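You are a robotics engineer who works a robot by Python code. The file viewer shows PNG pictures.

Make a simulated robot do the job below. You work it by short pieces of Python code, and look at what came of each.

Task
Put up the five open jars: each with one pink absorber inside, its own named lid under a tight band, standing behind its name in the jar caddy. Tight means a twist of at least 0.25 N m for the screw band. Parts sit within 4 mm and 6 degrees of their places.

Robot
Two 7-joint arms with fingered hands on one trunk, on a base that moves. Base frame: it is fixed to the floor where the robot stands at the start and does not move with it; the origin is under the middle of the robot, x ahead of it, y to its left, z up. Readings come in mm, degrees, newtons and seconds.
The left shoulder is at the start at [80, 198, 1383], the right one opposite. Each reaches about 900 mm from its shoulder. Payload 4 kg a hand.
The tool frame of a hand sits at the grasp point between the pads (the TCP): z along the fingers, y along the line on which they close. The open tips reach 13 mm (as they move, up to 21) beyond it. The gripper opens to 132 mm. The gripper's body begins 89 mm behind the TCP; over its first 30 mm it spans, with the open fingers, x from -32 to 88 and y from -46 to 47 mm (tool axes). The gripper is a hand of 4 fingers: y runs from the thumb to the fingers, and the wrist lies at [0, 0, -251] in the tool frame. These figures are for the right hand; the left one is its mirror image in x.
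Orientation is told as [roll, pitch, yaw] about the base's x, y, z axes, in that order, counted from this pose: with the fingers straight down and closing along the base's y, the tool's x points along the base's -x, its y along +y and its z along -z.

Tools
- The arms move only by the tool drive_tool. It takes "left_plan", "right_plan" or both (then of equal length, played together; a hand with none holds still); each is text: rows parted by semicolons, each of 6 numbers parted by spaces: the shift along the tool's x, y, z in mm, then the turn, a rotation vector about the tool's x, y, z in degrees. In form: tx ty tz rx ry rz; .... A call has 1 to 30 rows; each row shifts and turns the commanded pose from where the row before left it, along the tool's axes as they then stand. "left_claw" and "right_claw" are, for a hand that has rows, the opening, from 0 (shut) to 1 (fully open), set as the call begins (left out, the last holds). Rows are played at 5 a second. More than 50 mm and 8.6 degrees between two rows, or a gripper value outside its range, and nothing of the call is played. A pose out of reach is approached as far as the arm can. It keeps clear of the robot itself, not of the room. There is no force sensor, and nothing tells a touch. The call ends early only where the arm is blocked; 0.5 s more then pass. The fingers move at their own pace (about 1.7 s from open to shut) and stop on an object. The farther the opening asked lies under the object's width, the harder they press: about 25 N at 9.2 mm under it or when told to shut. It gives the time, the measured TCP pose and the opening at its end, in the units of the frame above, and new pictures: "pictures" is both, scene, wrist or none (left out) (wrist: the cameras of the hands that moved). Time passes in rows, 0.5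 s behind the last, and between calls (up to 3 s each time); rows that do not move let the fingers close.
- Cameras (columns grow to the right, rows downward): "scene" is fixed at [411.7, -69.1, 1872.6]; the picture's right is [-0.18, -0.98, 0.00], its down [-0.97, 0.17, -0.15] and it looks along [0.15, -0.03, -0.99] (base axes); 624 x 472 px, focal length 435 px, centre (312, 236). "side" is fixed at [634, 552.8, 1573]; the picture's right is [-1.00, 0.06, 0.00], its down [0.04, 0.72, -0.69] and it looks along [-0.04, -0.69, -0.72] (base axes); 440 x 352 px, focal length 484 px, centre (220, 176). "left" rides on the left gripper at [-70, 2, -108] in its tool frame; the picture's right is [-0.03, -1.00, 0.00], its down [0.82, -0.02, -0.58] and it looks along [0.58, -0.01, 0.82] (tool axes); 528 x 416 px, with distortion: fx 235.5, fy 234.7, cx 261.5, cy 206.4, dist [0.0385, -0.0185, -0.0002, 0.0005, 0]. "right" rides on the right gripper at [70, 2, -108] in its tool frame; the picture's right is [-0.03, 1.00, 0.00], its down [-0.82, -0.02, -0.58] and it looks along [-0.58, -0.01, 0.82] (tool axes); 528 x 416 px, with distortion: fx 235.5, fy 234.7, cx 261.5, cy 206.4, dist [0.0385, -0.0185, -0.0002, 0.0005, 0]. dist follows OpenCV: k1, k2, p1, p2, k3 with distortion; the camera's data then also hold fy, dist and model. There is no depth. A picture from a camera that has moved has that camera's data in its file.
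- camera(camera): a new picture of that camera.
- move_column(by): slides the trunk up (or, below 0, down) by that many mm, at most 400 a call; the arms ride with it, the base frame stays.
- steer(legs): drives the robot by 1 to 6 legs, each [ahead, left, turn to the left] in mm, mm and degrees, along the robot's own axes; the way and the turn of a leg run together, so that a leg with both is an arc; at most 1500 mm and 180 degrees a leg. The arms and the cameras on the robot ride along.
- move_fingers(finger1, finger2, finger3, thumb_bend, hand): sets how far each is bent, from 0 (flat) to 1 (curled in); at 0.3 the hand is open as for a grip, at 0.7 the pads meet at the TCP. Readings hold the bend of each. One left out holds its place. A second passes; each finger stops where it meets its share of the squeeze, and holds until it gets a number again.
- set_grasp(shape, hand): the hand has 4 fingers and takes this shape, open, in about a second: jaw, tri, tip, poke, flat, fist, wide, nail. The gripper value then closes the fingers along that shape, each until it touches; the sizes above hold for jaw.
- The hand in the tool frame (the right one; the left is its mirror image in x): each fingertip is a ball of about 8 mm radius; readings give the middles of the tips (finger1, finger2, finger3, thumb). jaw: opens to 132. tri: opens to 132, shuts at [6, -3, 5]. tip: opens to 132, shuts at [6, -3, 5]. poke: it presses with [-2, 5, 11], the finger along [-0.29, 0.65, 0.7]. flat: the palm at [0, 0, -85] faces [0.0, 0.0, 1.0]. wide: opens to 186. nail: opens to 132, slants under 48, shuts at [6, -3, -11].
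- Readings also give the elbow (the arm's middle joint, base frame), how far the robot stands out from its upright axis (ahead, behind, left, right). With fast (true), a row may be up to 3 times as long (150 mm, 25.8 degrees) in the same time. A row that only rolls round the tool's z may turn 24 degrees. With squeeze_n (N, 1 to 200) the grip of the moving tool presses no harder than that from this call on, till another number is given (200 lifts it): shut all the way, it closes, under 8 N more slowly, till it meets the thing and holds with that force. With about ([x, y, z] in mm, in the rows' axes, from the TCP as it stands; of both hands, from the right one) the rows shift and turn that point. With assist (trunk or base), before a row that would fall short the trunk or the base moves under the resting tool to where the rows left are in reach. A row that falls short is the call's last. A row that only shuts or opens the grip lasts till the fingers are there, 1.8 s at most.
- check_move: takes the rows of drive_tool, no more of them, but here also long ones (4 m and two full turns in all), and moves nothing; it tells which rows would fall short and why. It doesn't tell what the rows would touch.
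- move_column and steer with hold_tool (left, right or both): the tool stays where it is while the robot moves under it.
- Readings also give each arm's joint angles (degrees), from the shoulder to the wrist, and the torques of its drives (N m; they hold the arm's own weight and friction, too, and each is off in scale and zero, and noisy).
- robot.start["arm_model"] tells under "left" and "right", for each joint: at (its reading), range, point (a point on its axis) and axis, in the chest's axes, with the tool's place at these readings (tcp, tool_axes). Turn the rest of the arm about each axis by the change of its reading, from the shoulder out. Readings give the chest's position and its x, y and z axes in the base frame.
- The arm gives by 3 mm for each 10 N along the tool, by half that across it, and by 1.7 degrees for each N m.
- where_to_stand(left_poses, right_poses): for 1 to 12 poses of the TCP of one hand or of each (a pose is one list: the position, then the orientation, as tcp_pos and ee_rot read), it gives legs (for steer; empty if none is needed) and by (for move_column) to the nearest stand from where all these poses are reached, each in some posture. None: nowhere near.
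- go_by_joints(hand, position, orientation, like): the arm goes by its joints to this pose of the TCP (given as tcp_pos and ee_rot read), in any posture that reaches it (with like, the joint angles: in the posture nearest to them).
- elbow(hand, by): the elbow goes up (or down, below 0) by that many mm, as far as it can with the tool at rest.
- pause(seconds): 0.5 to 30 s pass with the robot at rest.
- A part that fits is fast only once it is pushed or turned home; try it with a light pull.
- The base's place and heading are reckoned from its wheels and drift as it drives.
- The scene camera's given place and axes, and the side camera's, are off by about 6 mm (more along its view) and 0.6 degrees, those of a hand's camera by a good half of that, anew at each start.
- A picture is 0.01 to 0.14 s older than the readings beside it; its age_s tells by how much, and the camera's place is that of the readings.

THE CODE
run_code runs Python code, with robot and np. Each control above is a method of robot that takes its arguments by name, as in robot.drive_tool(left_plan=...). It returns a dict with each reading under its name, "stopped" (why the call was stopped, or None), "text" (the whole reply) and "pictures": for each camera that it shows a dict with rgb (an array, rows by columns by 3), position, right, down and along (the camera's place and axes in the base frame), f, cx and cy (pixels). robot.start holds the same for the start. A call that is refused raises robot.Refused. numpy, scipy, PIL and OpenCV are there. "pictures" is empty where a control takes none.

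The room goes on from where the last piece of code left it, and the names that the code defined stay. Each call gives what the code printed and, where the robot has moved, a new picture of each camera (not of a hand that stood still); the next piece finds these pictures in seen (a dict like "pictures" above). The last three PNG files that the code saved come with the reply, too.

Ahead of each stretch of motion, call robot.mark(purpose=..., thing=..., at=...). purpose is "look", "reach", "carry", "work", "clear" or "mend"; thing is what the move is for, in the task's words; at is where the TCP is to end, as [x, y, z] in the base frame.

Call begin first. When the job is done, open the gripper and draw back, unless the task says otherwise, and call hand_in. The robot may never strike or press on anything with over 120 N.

Request:
begin()

```text
The code runs in /workdir/runs/start0.
clock: 0.0
left_tcp_pos: [365.8, 131.9, 1012.7]
left_ee_rot: [0.0, 0.0, -0.1]
left_grip_width: 131.9
left_shape: jaw
left_bend: [0.3, 0.3, 0.3, 0.3]
left_fingertips: [[-18.3, 73.7, 4.5], [17.2, 74.8, 4.6], [17.3, -74.0, 5.7], [-17.9, -74.1, 5.0]]
left_joint angles: [-12.9, -54.2, 93.1, 74.4, 118.6, 149.5, -138.5]
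left_joint torques: [-0.1, 4.49, 9.77, 6.69, 0.05, -0.16, -0.29]
left_elbow: [77.0, 197.1, 1177.4]
right_tcp_pos: [333.9, -200.1, 1036.8]
right_ee_rot: [0.0, 0.0, -0.1]
right_grip_width: 131.9
right_shape: jaw
right_bend: [0.3, 0.3, 0.3, 0.3]
right_fingertips: [[18.2, 74.2, 5.6], [-18.0, 73.9, 4.9], [-18.6, -73.9, 4.7], [17.8, -73.8, 5.6]]
right_joint angles: [0.5, -62.5, 92.4, 88.1, 105.8, 163.9, 15.3]
right_joint torques: [-0.22, 1.42, 8.89, 7.73, -0.06, -0.01, 0.03]
right_elbow: [46.8, -196.7, 1177.2]
trunk travel left (down, up): [-792.0, 48.0]
robot x, y, heading: [1.3, 1.7, 0.2]
stands out: [460.0, 275.0, 292.0, 283.0]
chest position: [1.5, -0.3, 1383.8]
chest axes: [[1.0, 0.0, -0.0007], [0.0, 1.0, 0.0001], [0.0007, -0.0001, 1.0]]
at 0 s; pictures: scene, right, left, side
```

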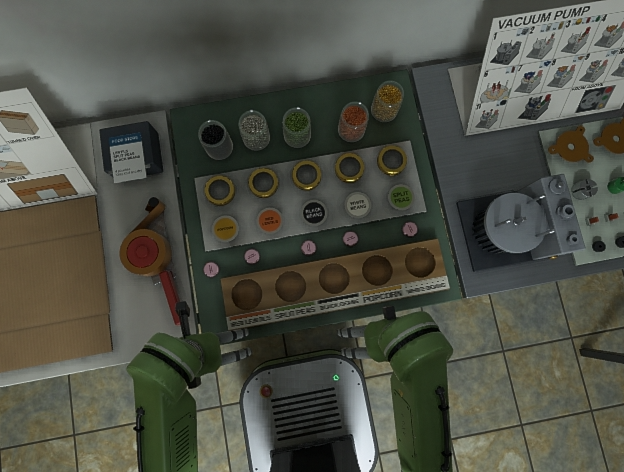

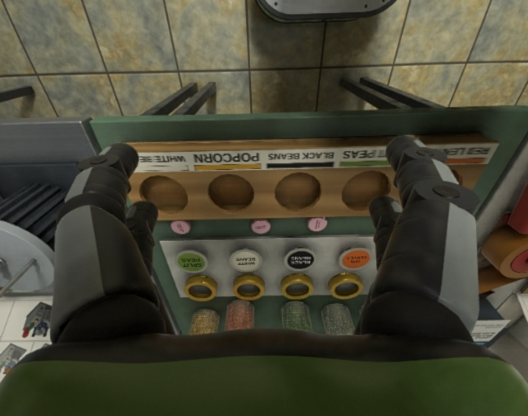

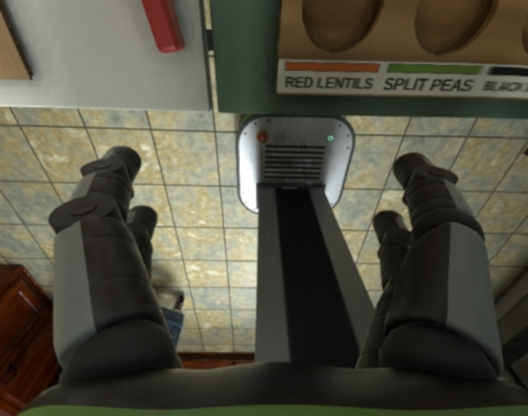

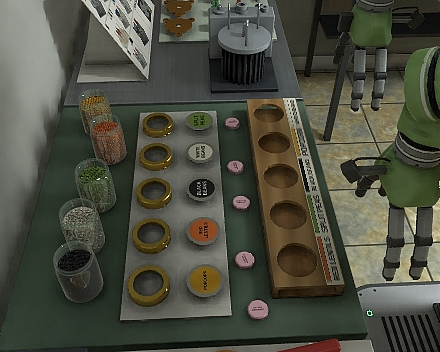

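```python
import json
from PIL import Image
import cv2
S=robot.start
print(S.keys())
for k,v in S.items():
    if k not in('pictures','text'): print(k, v)
for n,p in S['pictures'].items():
    print(n,{k:(v if k!='rgb' else v.shape) for k,v in p.items()})
def up(p,box,s,name):
    im=Image.fromarray(p['rgb']).crop(box)
    im=im.resize((im.width*s,im.height*s),Image.LANCZOS); im.save(name)
up(S['pictures']['scene'],(170,60,480,350),4,'a.png')
up(S['pictures']['side'],(20,70,380,352),4,'b.png')
up(S['pictures']['right'],(100,100,528,350),3,'c.png')
```

```text
dict_keys(['stopped', 'text', 'clock', 'left_tcp_pos', 'left_ee_rot', 'left_grip_width', 'left_shape', 'left_bend', 'left_fingertips', 'left_joint angles', 'left_joint torques', 'left_elbow', 'right_tcp_pos', 'right_ee_rot', 'right_grip_width', 'right_shape', 'right_bend', 'right_fingertips', 'right_joint angles', 'right_joint torques', 'right_elbow', 'trunk travel left (down, up)', 'robot x, y, heading', 'stands out', 'chest position', 'chest axes', 'pictures', 'arm_model'])
stopped None
clock 0.0
left_tcp_pos [365.8, 131.9, 1012.7]
left_ee_rot [0.0, 0.0, -0.1]
left_grip_width 131.9
left_shape jaw
left_bend [0.3, 0.3, 0.3, 0.3]
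left_fingertips [[-18.3, 73.7, 4.5], [17.2, 74.8, 4.6], [17.3, -74.0, 5.7], [-17.9, -74.1, 5.0]]
left_joint angles [-12.9, -54.2, 93.1, 74.4, 118.6, 149.5, -138.5]
left_joint torques [-0.1, 4.49, 9.77, 6.69, 0.05, -0.16, -0.29]
left_elbow [77.0, 197.1, 1177.4]
right_tcp_pos [333.9, -200.1, 1036.8]
right_ee_rot [0.0, 0.0, -0.1]
right_grip_width 131.9
right_shape jaw
right_bend [0.3, 0.3, 0.3, 0.3]
right_fingertips [[18.2, 74.2, 5.6], [-18.0, 73.9, 4.9], [-18.6, -73.9, 4.7], [17.8, -73.8, 5.6]]
right_joint angles [0.5, -62.5, 92.4, 88.1, 105.8, 163.9, 15.3]
right_joint torques [-0.22, 1.42, 8.89, 7.73, -0.06, -0.01, 0.03]
right_elbow [46.8, -196.7, 1177.2]
trunk travel left (down, up) [-792.0, 48.0]
robot x, y, heading [1.3, 1.7, 0.2]
stands out [460.0, 275.0, 292.0, 283.0]
chest position [1.5, -0.3, 1383.8]
chest axes [[1.0, 0.0, -0.0007], [0.0, 1.0, 0.0001], [0.0007, -0.0001, 1.0]]
arm_model {'left': {'at': [-12.94, -54.17, 93.12, 74.38, 118.58, 149.51, -138.47], 'range': [[-107.0, 107.0], [-66.0, 124.0], [-26.0, 95.0], [2.0, 147.0], [-164.0, 164.0], [-164.0, 164.0], [-172.0, 172.0]], 'point': [[78.9, 197.7, 100.2], [79.0, 197.7, 0.2], [-53.6, 228.2, -98.2], [76.6, 198.2, -206.1], [177.9, 174.9, -200.5], [363.6, 132.3, -118.2], [363.6, 132.3, -188.2]], 'axis': [[-0.0007, 0.0001, 1.0], [-0.224, -0.9746, -0.0001], [-0.224, -0.9746, -0.0001], [-0.224, -0.9746, -0.0001], [-0.8947, 0.2056, -0.3966], [-0.6486, 0.5741, 0.4997], [-0.0007, 0.0, 1.0]], 'slides': [False, False, False, False, False, False, False], 'tcp': [363.7, 132.3, -369.5], 'tool_axes': [[-1.0, -0.0001, -0.0007], [-0.0001, 1.0, 0.0], [0.0007, 0.0, -1.0]]}, 'right': {'at': [0.49, -62.45, 92.37, 88.13, 105.83, 163.87, 15.33], 'range': [[-107.0, 107.0], [-66.0, 124.0], [-26.0, 95.0], [2.0, 147.0], [-164.0, 164.0],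 [-164.0, 164.0], [-172.0, 172.0]], 'point': [[78.9, -197.4, 100.3], [79.0, -197.4, 0.2], [-69.8, -196.1, -77.6], [45.2, -197.1, -205.1], [148.3, -198.0, -190.9], [331.4, -199.6, -93.2], [331.4, -199.6, -163.2]], 'axis': [[0.0007, -0.0001, -1.0], [-0.0086, -1.0, 0.0001], [-0.0086, -1.0, 0.0001], [-0.0086, -1.0, 0.0001], [0.8822, -0.0075, 0.4709], [0.8355, 0.2289, -0.4995], [0.0008, 0.0, -1.0]], 'slides': [False, False, False, False, False, False, False], 'tcp': [331.6, -199.6, -344.5], 'tool_axes': [[-1.0, 0.0001, -0.0008], [0.0001, 1.0, 0.0], [0.0008, 0.0, -1.0]]}}
scene {'position': array([ 411.7,  -69.1, 1872.6]), 'right': array([-0.1754, -0.9845,  0.    ]), 'down': array([-0.9732,  0.1734, -0.151 ]), 'along': array([ 0.1487, -0.0265, -0.9885]), 'f': 434.8, 'cx': 312.0, 'cy': 236.0, 'age_s': 0.022, 'rgb': (472, 624, 3)}
right {'position': array([ 263.6, -198.1, 1145.5]), 'right': array([ 2.470e-02,  9.997e-01, -6.000e-04]), 'down': array([ 0.8157, -0.0198,  0.5782]), 'along': array([ 0.578 , -0.0148, -0.8159]), 'f': 235.5, 'cx': 261.5, 'cy': 206.4, 'fy': 234.7, 'dist': array([ 0.0385, -0.0185, -0.0002,  0.0005,  0.    ]), 'model': 'radial', 'age_s': 0.026, 'rgb': (416, 528, 3)}
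left {'position': array([ 433.8,  134.4, 1119.8]), 'right': array([ 2.530e-02, -9.997e-01, -7.000e-04]), 'down': array([-0.8155, -0.0211,  0.5785]), 'along': array([-0.5783, -0.014 , -0.8157]), 'f': 235.5, 'cx': 261.5, 'cy': 206.4, 'fy': 234.7, 'dist': array([ 0.0385, -0.0185, -0.0002,  0.0005,  0.    ]), 'model': 'radial', 'age_s': 0.045, 'rgb': (416, 528, 3)}
side {'position': array([ 634. ,  552.8, 1573. ]), 'right': array([-0.9985,  0.0551,  0.    ]), 'down': array([ 0.0398,  0.7206, -0.6922]), 'along': array([-0.0382, -0.6911, -0.7217]), 'f': 483.6, 'cx': 220.0, 'cy': 176.0, 'age_s': 0.043, 'rgb': (352, 440, 3)}
at 0 s; pictures: a.png, b.png, c.png
```

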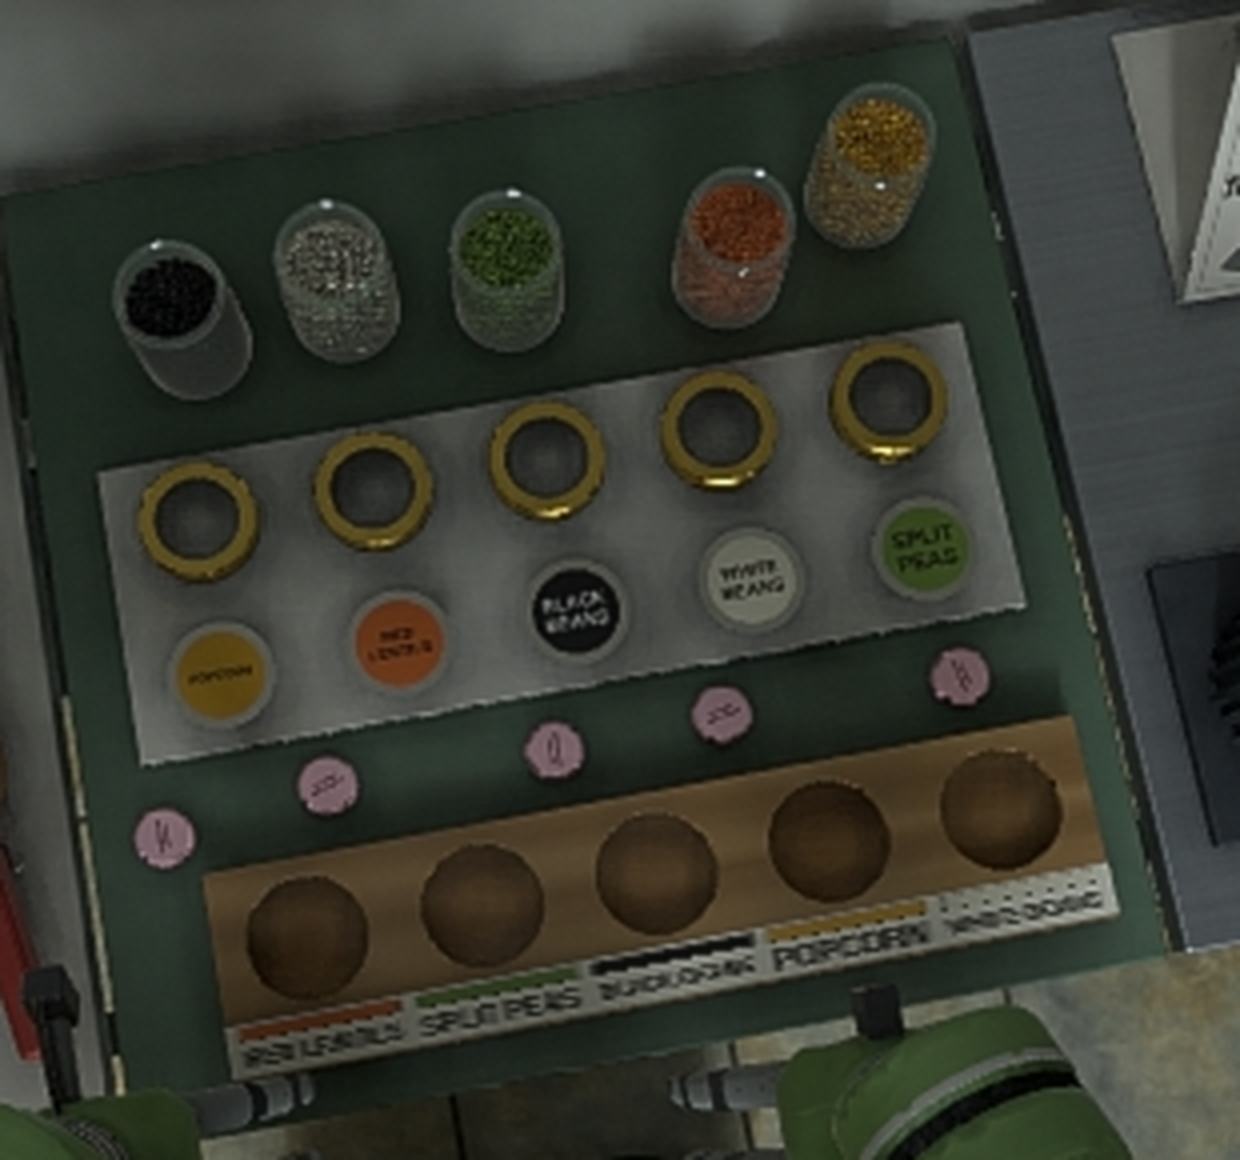

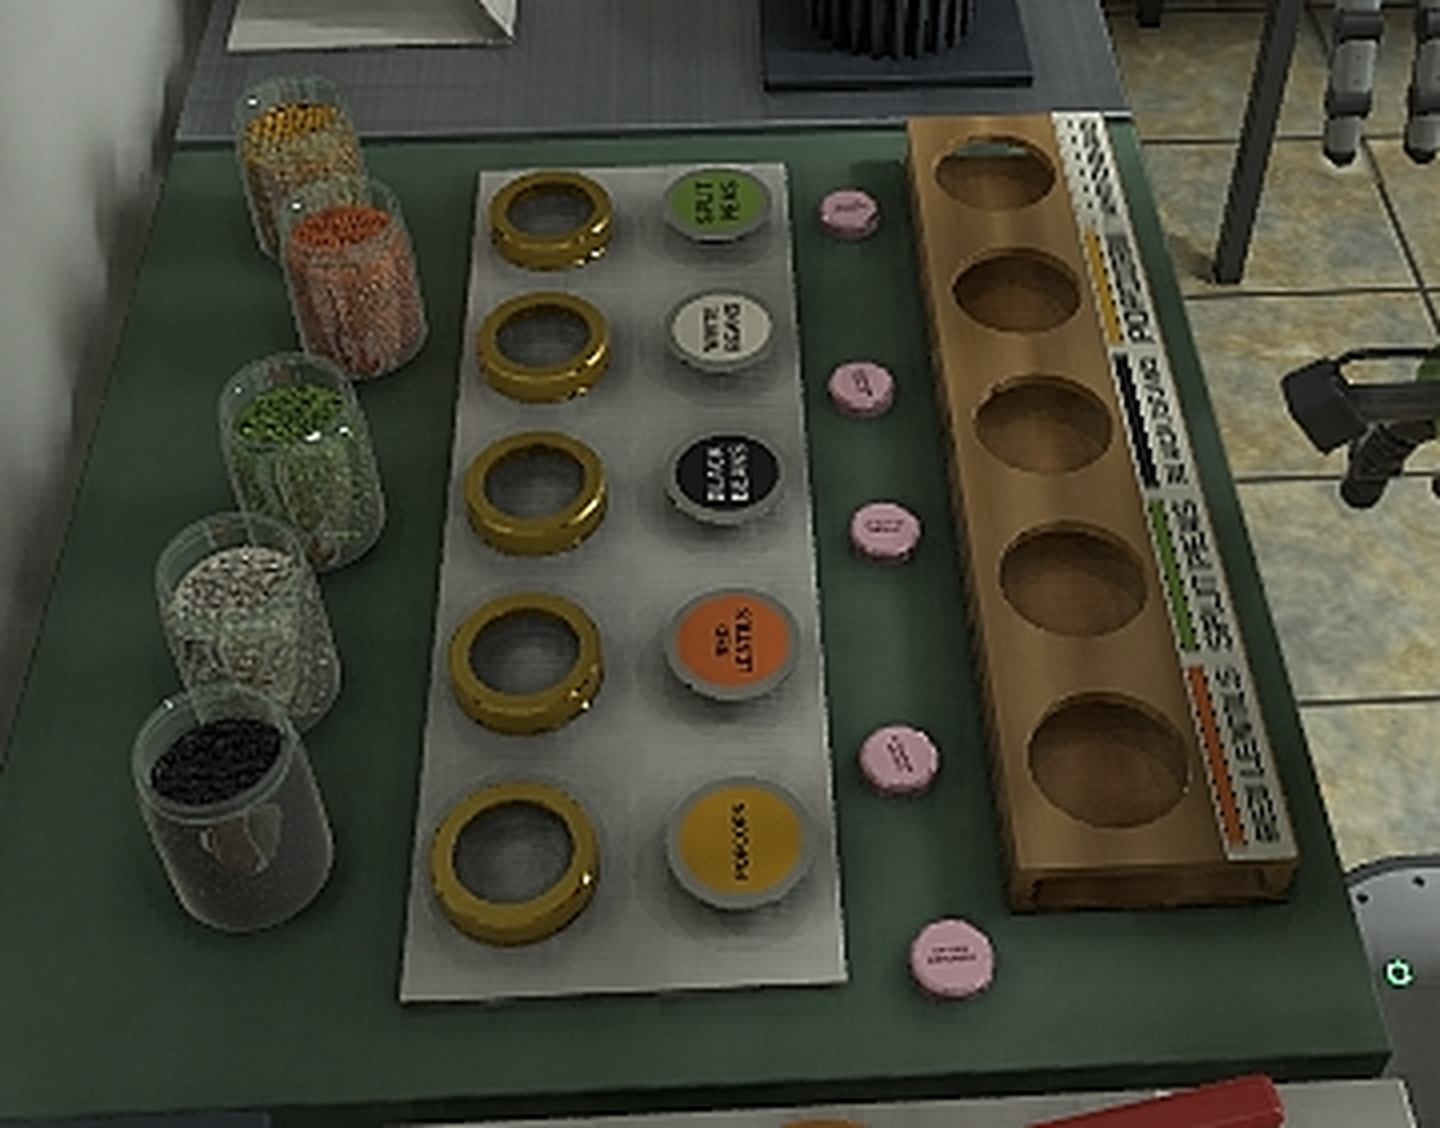

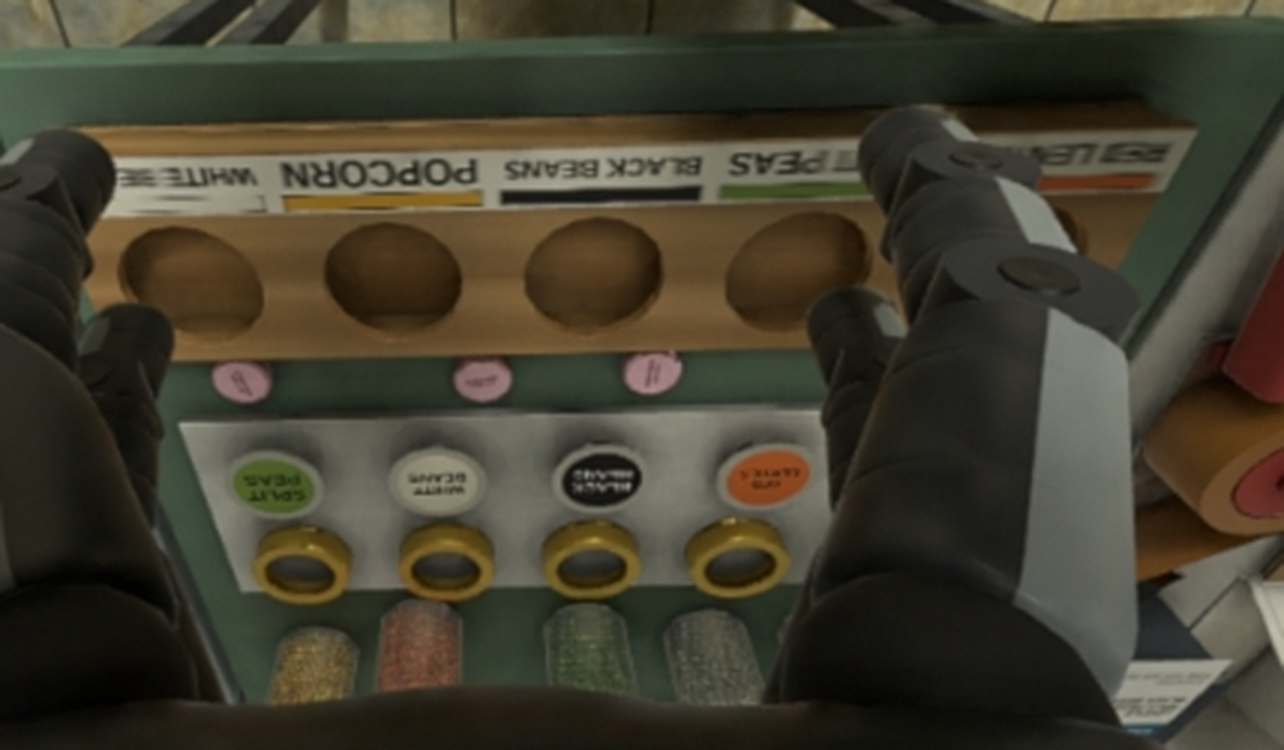

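```python
P0=S['pictures']
def ray(p,u,v):
    if 'dist' in p:
        K=np.array([[p['f'],0,p['cx']],[0,p['fy'],p['cy']],[0,0,1]])
        x,y=cv2.undistortPoints(np.array([[[u,v]]],float),K,np.array(p['dist']))[0,0]
    else:
        x=(u-p['cx'])/p['f']; y=(v-p['cy'])/p['f']
    d=x*np.array(p['right'])+y*np.array(p['down'])+np.array(p['along'])
    return np.array(p['position'],float),d/np.linalg.norm(d)
def proj(p,X):
    X=np.atleast_2d(X)-np.array(p['position'])
    z=X@np.array(p['along']); x=X@np.array(p['right'])/z; y=X@np.array(p['down'])/z
    if 'dist' in p:
        k1,k2,p1,p2,k3=p['dist']; r2=x*x+y*y
        s=1+k1*r2+k2*r2*r2+k3*r2**3
        xd=x*s+2*p1*x*y+p2*(r2+2*x*x); yd=y*s+p1*(r2+2*y*y)+2*p2*x*y
        return np.c_[xd*p['f']+p['cx'],yd*p['fy']+p['cy']]
    return np.c_[x*p['f']+p['cx'],y*p['f']+p['cy']]
def tri(obs):
    A=np.zeros((3,3));b=np.zeros(3)
    for p,(u,v) in obs:
        o,d=ray(p,u,v); M=np.eye(3)-np.outer(d,d); A+=M; b+=M@o
    X=np.linalg.solve(A,b)
    return X,[np.round(proj(p,X)[0]-uv,1) for p,uv in obs]
def onz(p,u,v,z):
    o,d=ray(p,u,v); return o+d*(z-o[2])/d[2]
sc=lambda x,y:(170+x/4-0.5,60+y/4-0.5)
sd=lambda x,y:(20+x/4-0.5,70+y/4-0.5)
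rt=lambda x,y:(100+x/3-0.5,100+y/3-0.5)
F={
'abs0':(sc(165,838),sd(952,955),None),
'abs1':(sc(328,785),sd(899,757),None),
'abs2':(sc(555,750),sd(885,528),rt(653,372)),
'abs3':(sc(722,714),sd(861,385),rt(483,381)),
'abs4':(sc(960,676),sd(849,210),rt(242,382)),
'lid0':(sc(221,675),sd(741,840),None),
'lid1':(sc(400,641),sd(733,642),rt(768,479)),
'lid2':(sc(577,610),sd(727,473),rt(601,482)),
'lid3':(sc(752,579),sd(721,328),rt(437,483)),
'lid4':(sc(923,548),sd(717,203),rt(275,486)),
'band0':(sc(198,519),sd(513,853),None),
'band1':(sc(373,488),sd(524,652),rt(738,567)),
'band2':(sc(546,458),sd(534,483),rt(591,568)),
'band3':(sc(718,427),sd(542,337),rt(446,570)),
'band4':(sc(889,397),sd(550,211),rt(301,572)),
'hole0':(sc(308,937),sd(1108,759),None),
'hole1':(sc(483,905),sd(1073,578),rt(797,270)),
'hole2':(sc(657,873),sd(1043,424),rt(594,274)),
'hole3':(sc(829,841),sd(1017,291),rt(393,277)),
'hole4':(sc(1001,810),sd(995,172),rt(191,282)),
'matFL':(sc(99,472),sd(401,1000),None),
'matNL':(sc(142,765),sd(847,980),None),
'matFR':(sc(961,323),sd(480,171),rt(243,590)),
'matNR':(sc(1025,606),sd(784,164),rt(180,423)),
'jarK':(sc(168,292),sd(218,750),None),
'jarW':(sc(329,254),sd(236,570),None),
'jarG':(sc(505,243),sd(287,402),None),
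'jarR':(sc(740,218),sd(340,215),None),
'jarY':(sc(882,135),sd(294,108),None),
}
for k,(a,b,c) in F.items():
    o=[(P0['scene'],a),(P0['side'],b)]
    X,r=tri(o)
    s=f"{k} {X.round(1)} {r}"
    if c: 
        X2,r2=tri(o+[(P0['right'],c)]); s+=f" | {X2.round(1)} {r2}"
    print(s)
up(P0['side'],(40,190,130,320),10,'a.png')
up(P0['side'],(115,200,290,330),8,'b.png')
up(P0['scene'],(190,105,330,290),8,'c.png')
```

```text
abs0 [540.5 154.4 827.1] [array([ 0.5, -3.4]), array([4.8, 1.2])]
abs1 [554.5  53.3 826.5] [array([ 0.3, -3.1]), array([4., 1.])]
abs2 [550.3 -85.1 827. ] [array([ 0.2, -2.7]), array([3.1, 0.8])] | [549.5 -95.2 807.6] [array([ 4.4, -2. ]), array([2.7, 3.2]), array([3.5, 2.1])]
abs3 [ 554.4 -189.   826.1] [array([ 0.2, -2.7]), array([2.9, 0.7])] | [ 553.4 -200.7  808.5] [array([ 4.3, -2. ]), array([2.8, 2.6]), array([3.6, 2. ])]
abs4 [ 551.1 -336.1  827.1] [array([ 0.2, -2.4]), array([2.4, 0.6])] | [ 549.1 -349.5  811.1] [array([ 4.2, -1.4]), array([2.7, 2.1]), array([3.9, 2.3])]
lid0 [628.6 104.4 844.9] [array([ 0.2, -3. ]), array([4.1, 1.1])]
lid1 [629.7  -4.3 843.4] [array([ 0.2, -2.6]), array([3.3, 0.9])] | [631.1 -13.1 823. ] [array([ 4.4, -2.2]), array([2.6, 3.7]), array([3.5, 2.1])]
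lid2 [ 629.6 -112.6  843.1] [array([ 0.1, -2.5]), array([2.9, 0.8])] | [ 630.7 -123.6  823.8] [array([ 4.4, -2.1]), array([2.5, 3.1]), array([3.5, 1.9])]
lid3 [ 629.9 -220.3  843.1] [array([ 0.1, -2.5]), array([2.7, 0.8])] | [ 630.3 -233.5  823.8] [array([ 4.5, -1.8]), array([2.6, 3. ]), array([3.4, 2.3])]
lid4 [ 629.9 -325.9  844.3] [array([ 0.1, -2.4]), array([2.3, 0.7])] | [ 629.6 -341.3  825.1] [array([ 4.7, -1.4]), array([2.5, 2.8]), array([3.7, 2.5])]
band0 [726.8 104.8 843.9] [array([ 0., -3.]), array([4.1, 1.1])]
band1 [727.1  -3.1 843.8] [array([ 0. , -2.9]), array([3.6, 1. ])] | [731.2 -13.4 820.4] [array([ 4.8, -2.5]), array([2.8, 4.2]), array([3.6, 2.2])]
band2 [ 727.1 -110.4  843.4] [array([ 0. , -2.8]), array([3.2, 1. ])] | [ 730.7 -123.1  820.5] [array([ 4.9, -2.3]), array([2.7, 3.8]), array([3.5, 2.2])]
band3 [ 727.5 -217.8  843.6] [array([ 0. , -2.6]), array([2.8, 0.9])] | [ 730.4 -232.6  821.2] [array([ 4.9, -1.9]), array([2.6, 3.6]), array([3.3, 2.4])]
band4 [ 727.4 -325.1  843.2] [array([ 0.1, -2.4]), array([2.4, 0.8])] | [ 729.7 -341.9  821.5] [array([ 4.9, -1.5]), array([2.5, 3.3]), array([3.3, 2.5])]
hole0 [464.8  75.4 850.8] [array([ 0.5, -3. ]), array([3.9, 0.9])]
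hole1 [464.9 -27.9 851.2] [array([ 0.4, -2.9]), array([3.5, 0.8])] | [462.4 -36.3 832.2] [array([ 4.5, -2.1]), array([3.1, 3.5]), array([3.9, 2.6])]
hole2 [ 465.1 -131.2  850.7] [array([ 0.3, -2.7]), array([3. , 0.7])] | [ 462.1 -141.2  833. ] [array([ 4.3, -1.8]), array([3., 3.]), array([3.6, 2.9])]
hole3 [ 465.4 -234.   850.4] [array([ 0.3, -2.5]), array([2.6, 0.6])] | [ 461.8 -245.8  833.5] [array([ 4.3, -1.3]), array([2.9, 2.6]), array([3.9, 3.3])]
hole4 [ 465.2 -337.   851.8] [array([ 0.2, -2.4]), array([2.4, 0.5])] | [ 461.2 -349.5  836.6] [array([ 4.1, -1. ]), array([2.9, 2.2]), array([4.4, 3.6])]
matFL [771.5 163.5 830. ] [array([-0.1, -3. ]), array([4.3, 1.1])]
matNL [586.3 162.5 825.8] [array([ 0.4, -3.1]), array([4.3, 1.1])]
matFR [ 772.6 -383.6  827.6] [array([ 0.1, -2.7]), array([2.6, 0.9])] | [ 775.7 -401.2  805.3] [array([ 4.6, -1.7]), array([2.8, 3.5]), array([2.7, 2.6])]
matNR [ 587.5 -385.4  824.2] [array([ 0.2, -2.4]), array([2.4, 0.7])] | [ 585.9 -399.3  808. ] [array([ 4.1, -1.4]), array([2.7, 2.3]), array([3.6, 2.4])]
jarK [841.6  91.7 912.2] [array([-0.2, -2.3]), array([3.1, 0.9])]
jarW [848.4  -3.9 911.7] [array([-0.2, -2.3]), array([2.9, 0.9])]
jarG [ 838.  -106.2  912.3] [array([-0.2, -2.8]), array([3.2, 1.1])]
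jarR [ 828.5 -244.1  912.4] [array([-0.1, -2.5]), array([2.6, 1. ])]
jarY [ 863.5 -335.6  914.7] [array([-0. , -2.6]), array([2.5, 1. ])]
at 0 s; pictures: a.png, b.png, c.png
```

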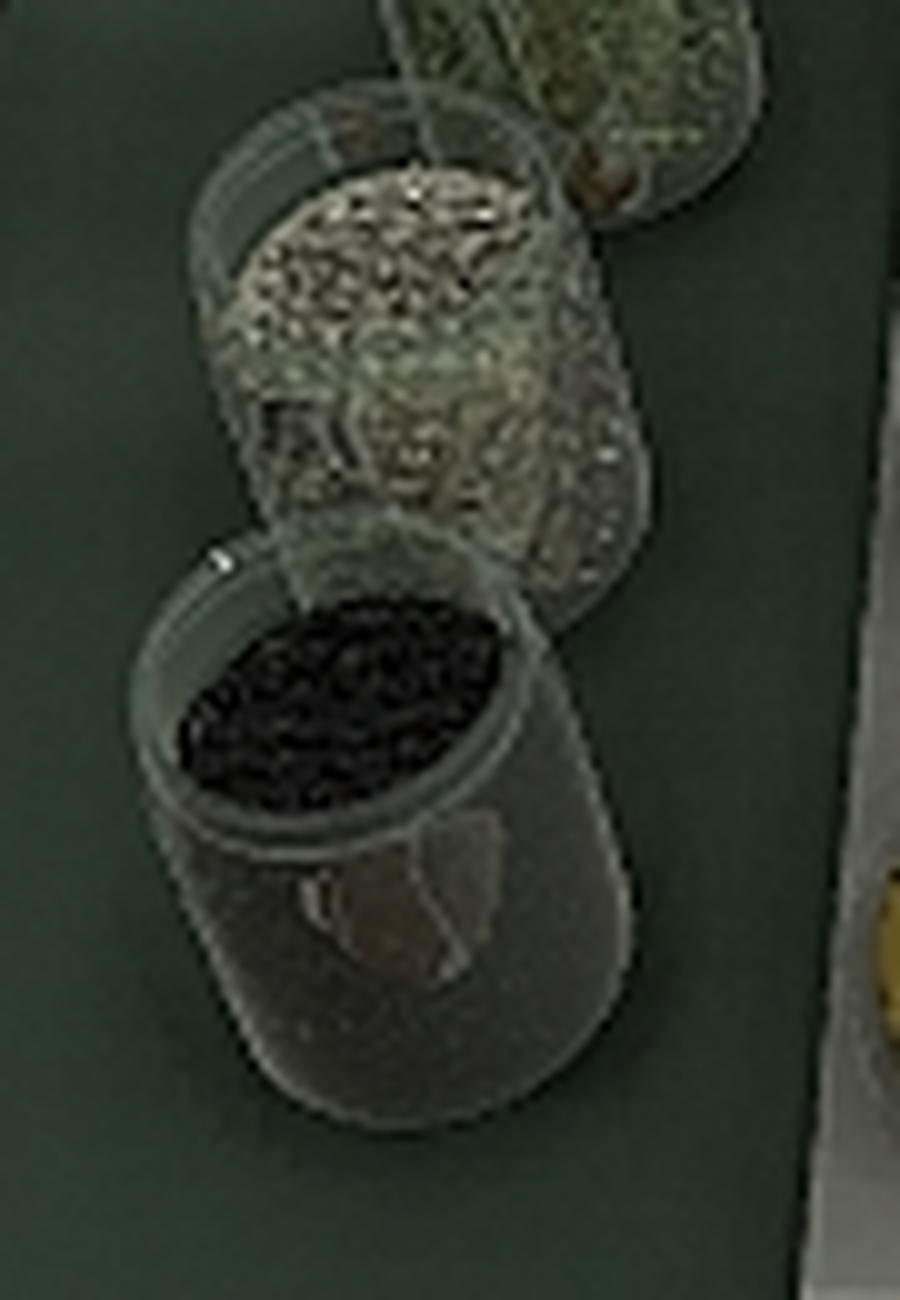

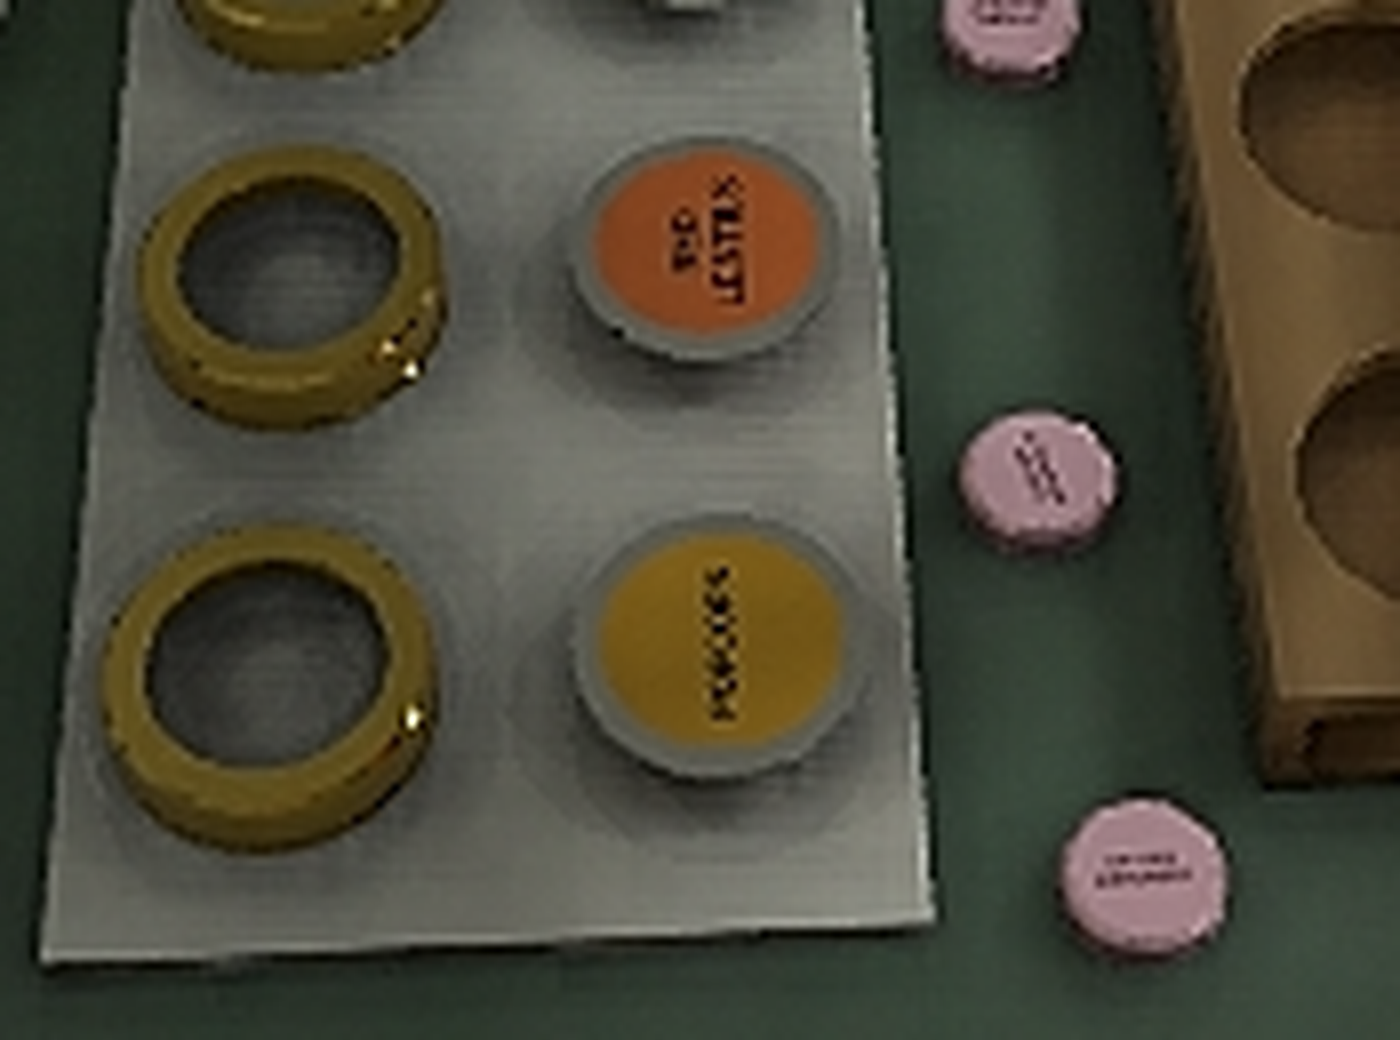

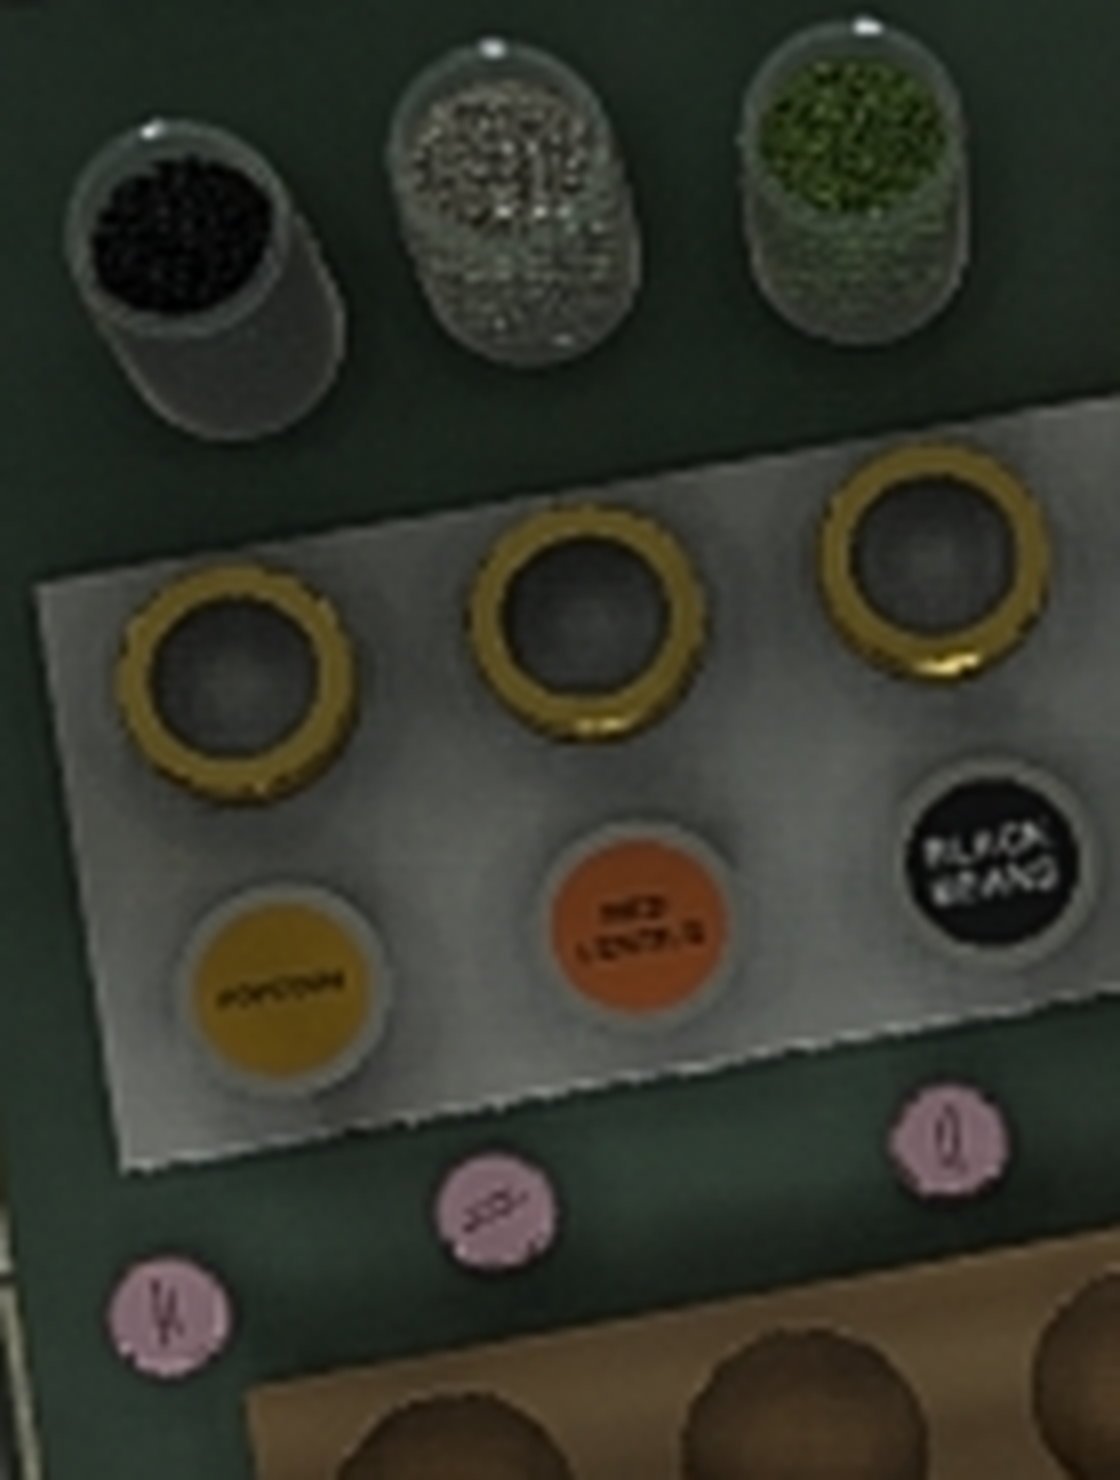

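```python
up(P0['scene'],(90,110,180,200),10,'a.png')
up(P0['scene'],(120,280,470,400),4,'b.png')
up(P0['side'],(320,0,440,300),5,'c.png')
```

```text
at 0 s; pictures: a.png, b.png, c.png
```

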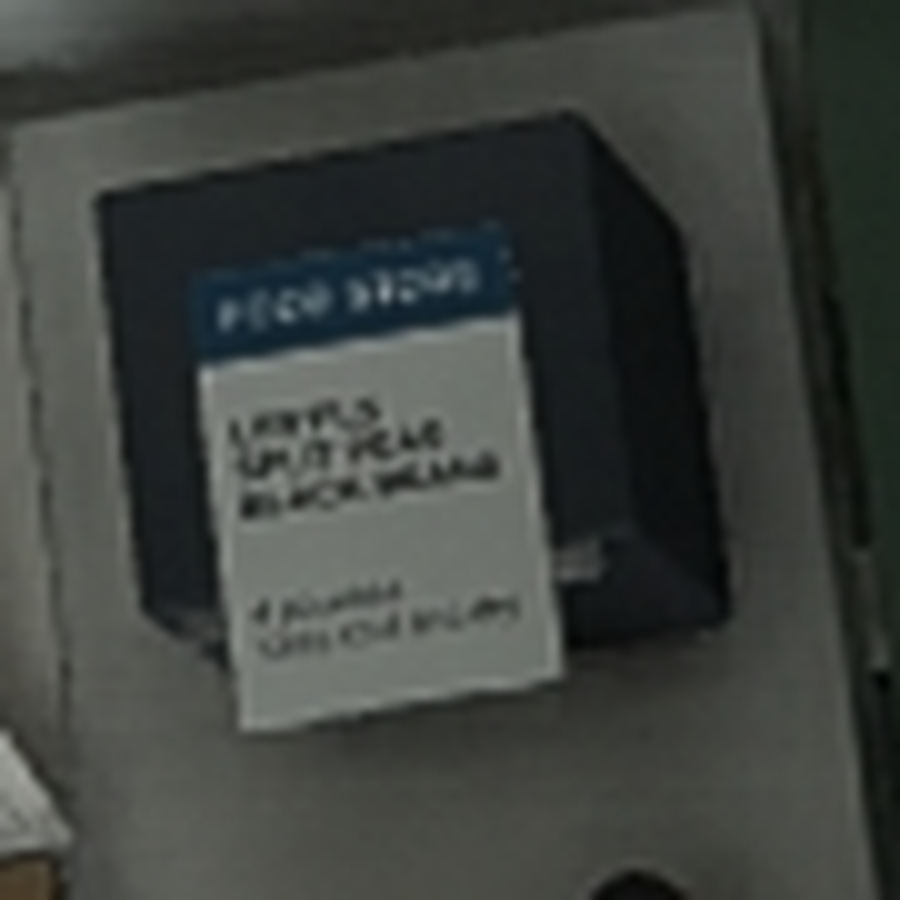

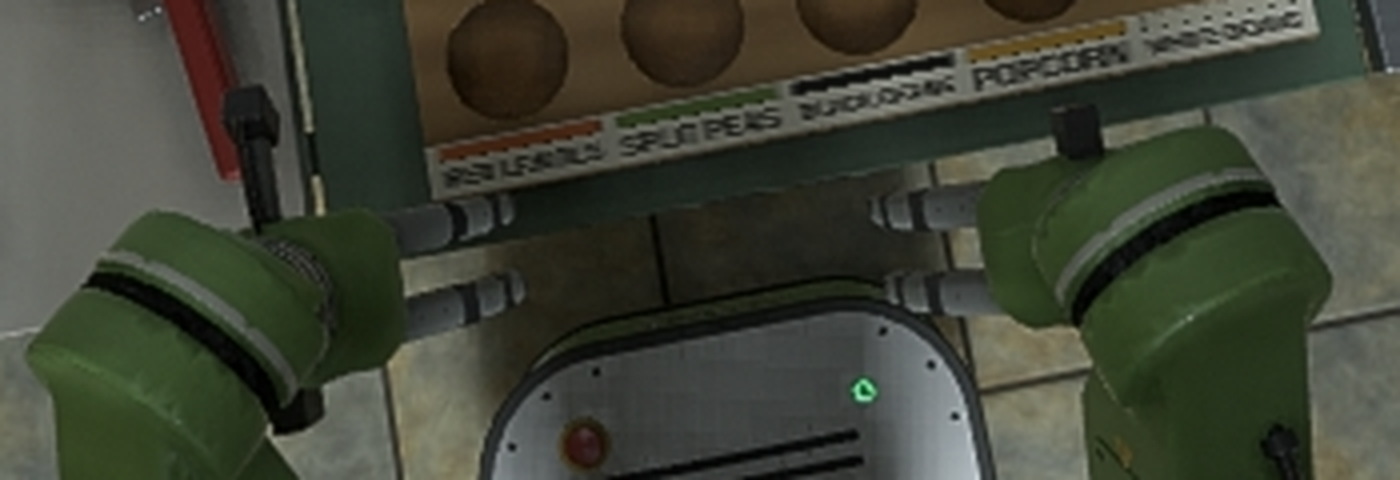

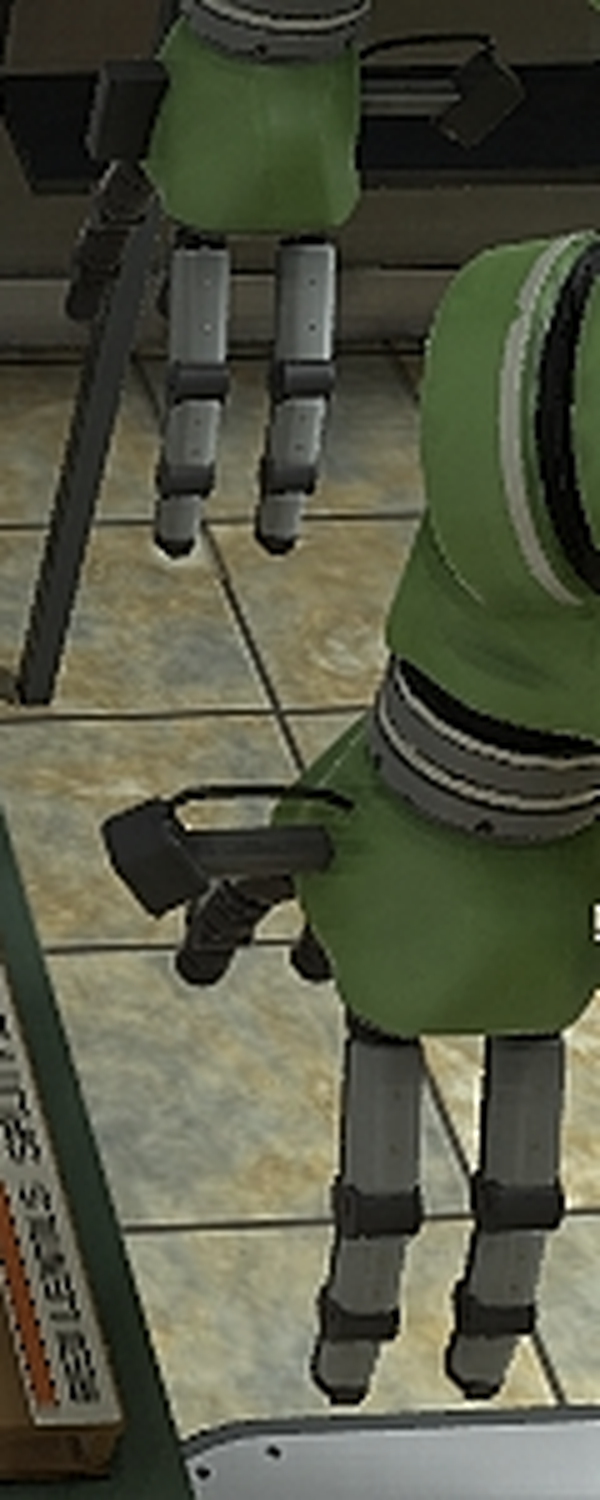

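```python
from scipy.optimize import least_squares
from scipy.spatial.transform import Rotation as Ro
R0=np.diag([-1.,1,-1])
def Rof(e): return Ro.from_euler('xyz',e,degrees=True).as_matrix()@R0
def eof(R): return Ro.from_matrix(R@R0.T).as_euler('xyz',degrees=True)
def adj(p,d):
    # d: shift (cam axes) and rotation (cam axes, deg)
    A=np.c_[p['right'],p['down'],p['along']]
    U,_,Vt=np.linalg.svd(A); A=U@Vt
    q=dict(p); q['position']=np.array(p['position'])+A@d[:3]
    B=A@Ro.from_rotvec(np.radians(d[3:6])).as_matrix()
    q['right'],q['down'],q['along']=B.T
    return q
def tips(r,h): return np.array(r[h+'_tcp_pos'])+np.array(r[h+'_fingertips'])@Rof(r[h+'_ee_rot']).T
for h in('left','right'):
    T=tips(S,h); print(h,T.round(1))
    for c in('scene','side',h): print(' ',c,proj(P0[c],T).round(1).tolist())
for uv in[(190,88),(212,86),(345,80),(362,80)]: print('leg',onz(P0['right'],*uv,0).round())
for uv in[(258,5),(300,22),(330,22),(385,12),(396,0)]: print('base',[onz(P0['right'],*uv,z).round() for z in(100,300)])
for uv in[(240,400),(300,352),(372,400),(255,365),(350,350)]: print('base',[onz(P0['scene'],*uv,z).round() for z in(100,300)])
for uv in[(199,334),(462,297),(170,110),(410,68),(100,130),(147,121),(153,163),(104,170)]: print('tab',[onz(P0['scene'],*uv,z).round() for z in(815,900)])
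up(P0['right'],(100,0,450,140),4,'a.png')
up(P0['left'],(150,0,528,300),3,'b.png')
```

```text
left [[ 384.2  205.6 1008.2]
 [ 348.7  206.7 1008.1]
 [ 348.4   57.9 1007. ]
 [ 383.6   57.8 1007.7]]
  scene [[175.0, 341.7], [176.8, 360.4], [253.2, 346.6], [250.4, 328.3]]
  side [[389.5, 272.3], [415.4, 271.8], [383.8, 191.1], [361.8, 191.7]]
  left [[116.3, 155.1], [134.7, 211.9], [385.6, 216.4], [409.6, 162.8]]
right [[ 315.8 -125.9 1031.2]
 [ 352.  -126.2 1031.9]
 [ 352.4 -274.  1032.1]
 [ 316.  -273.9 1031.2]]
  scene [[350.6, 347.8], [347.2, 328.4], [423.5, 314.4], [427.4, 333.6]]
  side [[375.4, 105.8], [355.6, 106.0], [337.2, 60.3], [355.0, 60.2]]
  right [[405.0, 158.0], [385.0, 214.7], [140.9, 220.0], [119.4, 164.7]]
leg [ 433. -515.    0.]
leg [ 427. -418.   -0.]
leg [420. 154.   0.]
leg [422. 226.   0.]
base [array([ 176., -209.,  100.]), array([ 192., -207.,  300.])]
base [array([224., -65., 100.]), array([231., -90., 300.])]
base [array([227.,  39., 100.]), array([234.,  -7., 300.])]
base [array([206., 220., 100.]), array([217., 140., 300.])]
base [array([176., 248., 100.]), array([192., 163., 300.])]
base [array([ 91., 273., 100.]), array([127., 235., 300.])]
base [array([229.,  12., 100.]), array([250.,   3., 300.])]
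base [array([   0., -233.,  100.]), array([  47., -215.,  300.])]
base [array([211., 195., 100.]), array([234., 165., 300.])]
base [array([ 202., -185.,  100.]), array([ 225., -172.,  300.])]
tab [array([386., 209., 815.]), array([388., 186., 900.])]
tab [array([ 361., -427.,  815.]), array([ 365., -398.,  900.])]
tab [array([958., 205., 815.]), array([914., 183., 900.])]
tab [array([ 963., -428.,  815.]), array([ 919., -399.,  900.])]
tab [array([936., 388., 815.]), array([894., 351., 900.])]
tab [array([939., 267., 815.]), array([896., 240., 900.])]
tab [array([825., 265., 815.]), array([792., 238., 900.])]
tab [array([828., 389., 815.]), array([795., 352., 900.])]
at 0 s; pictures: a.png, b.png
```

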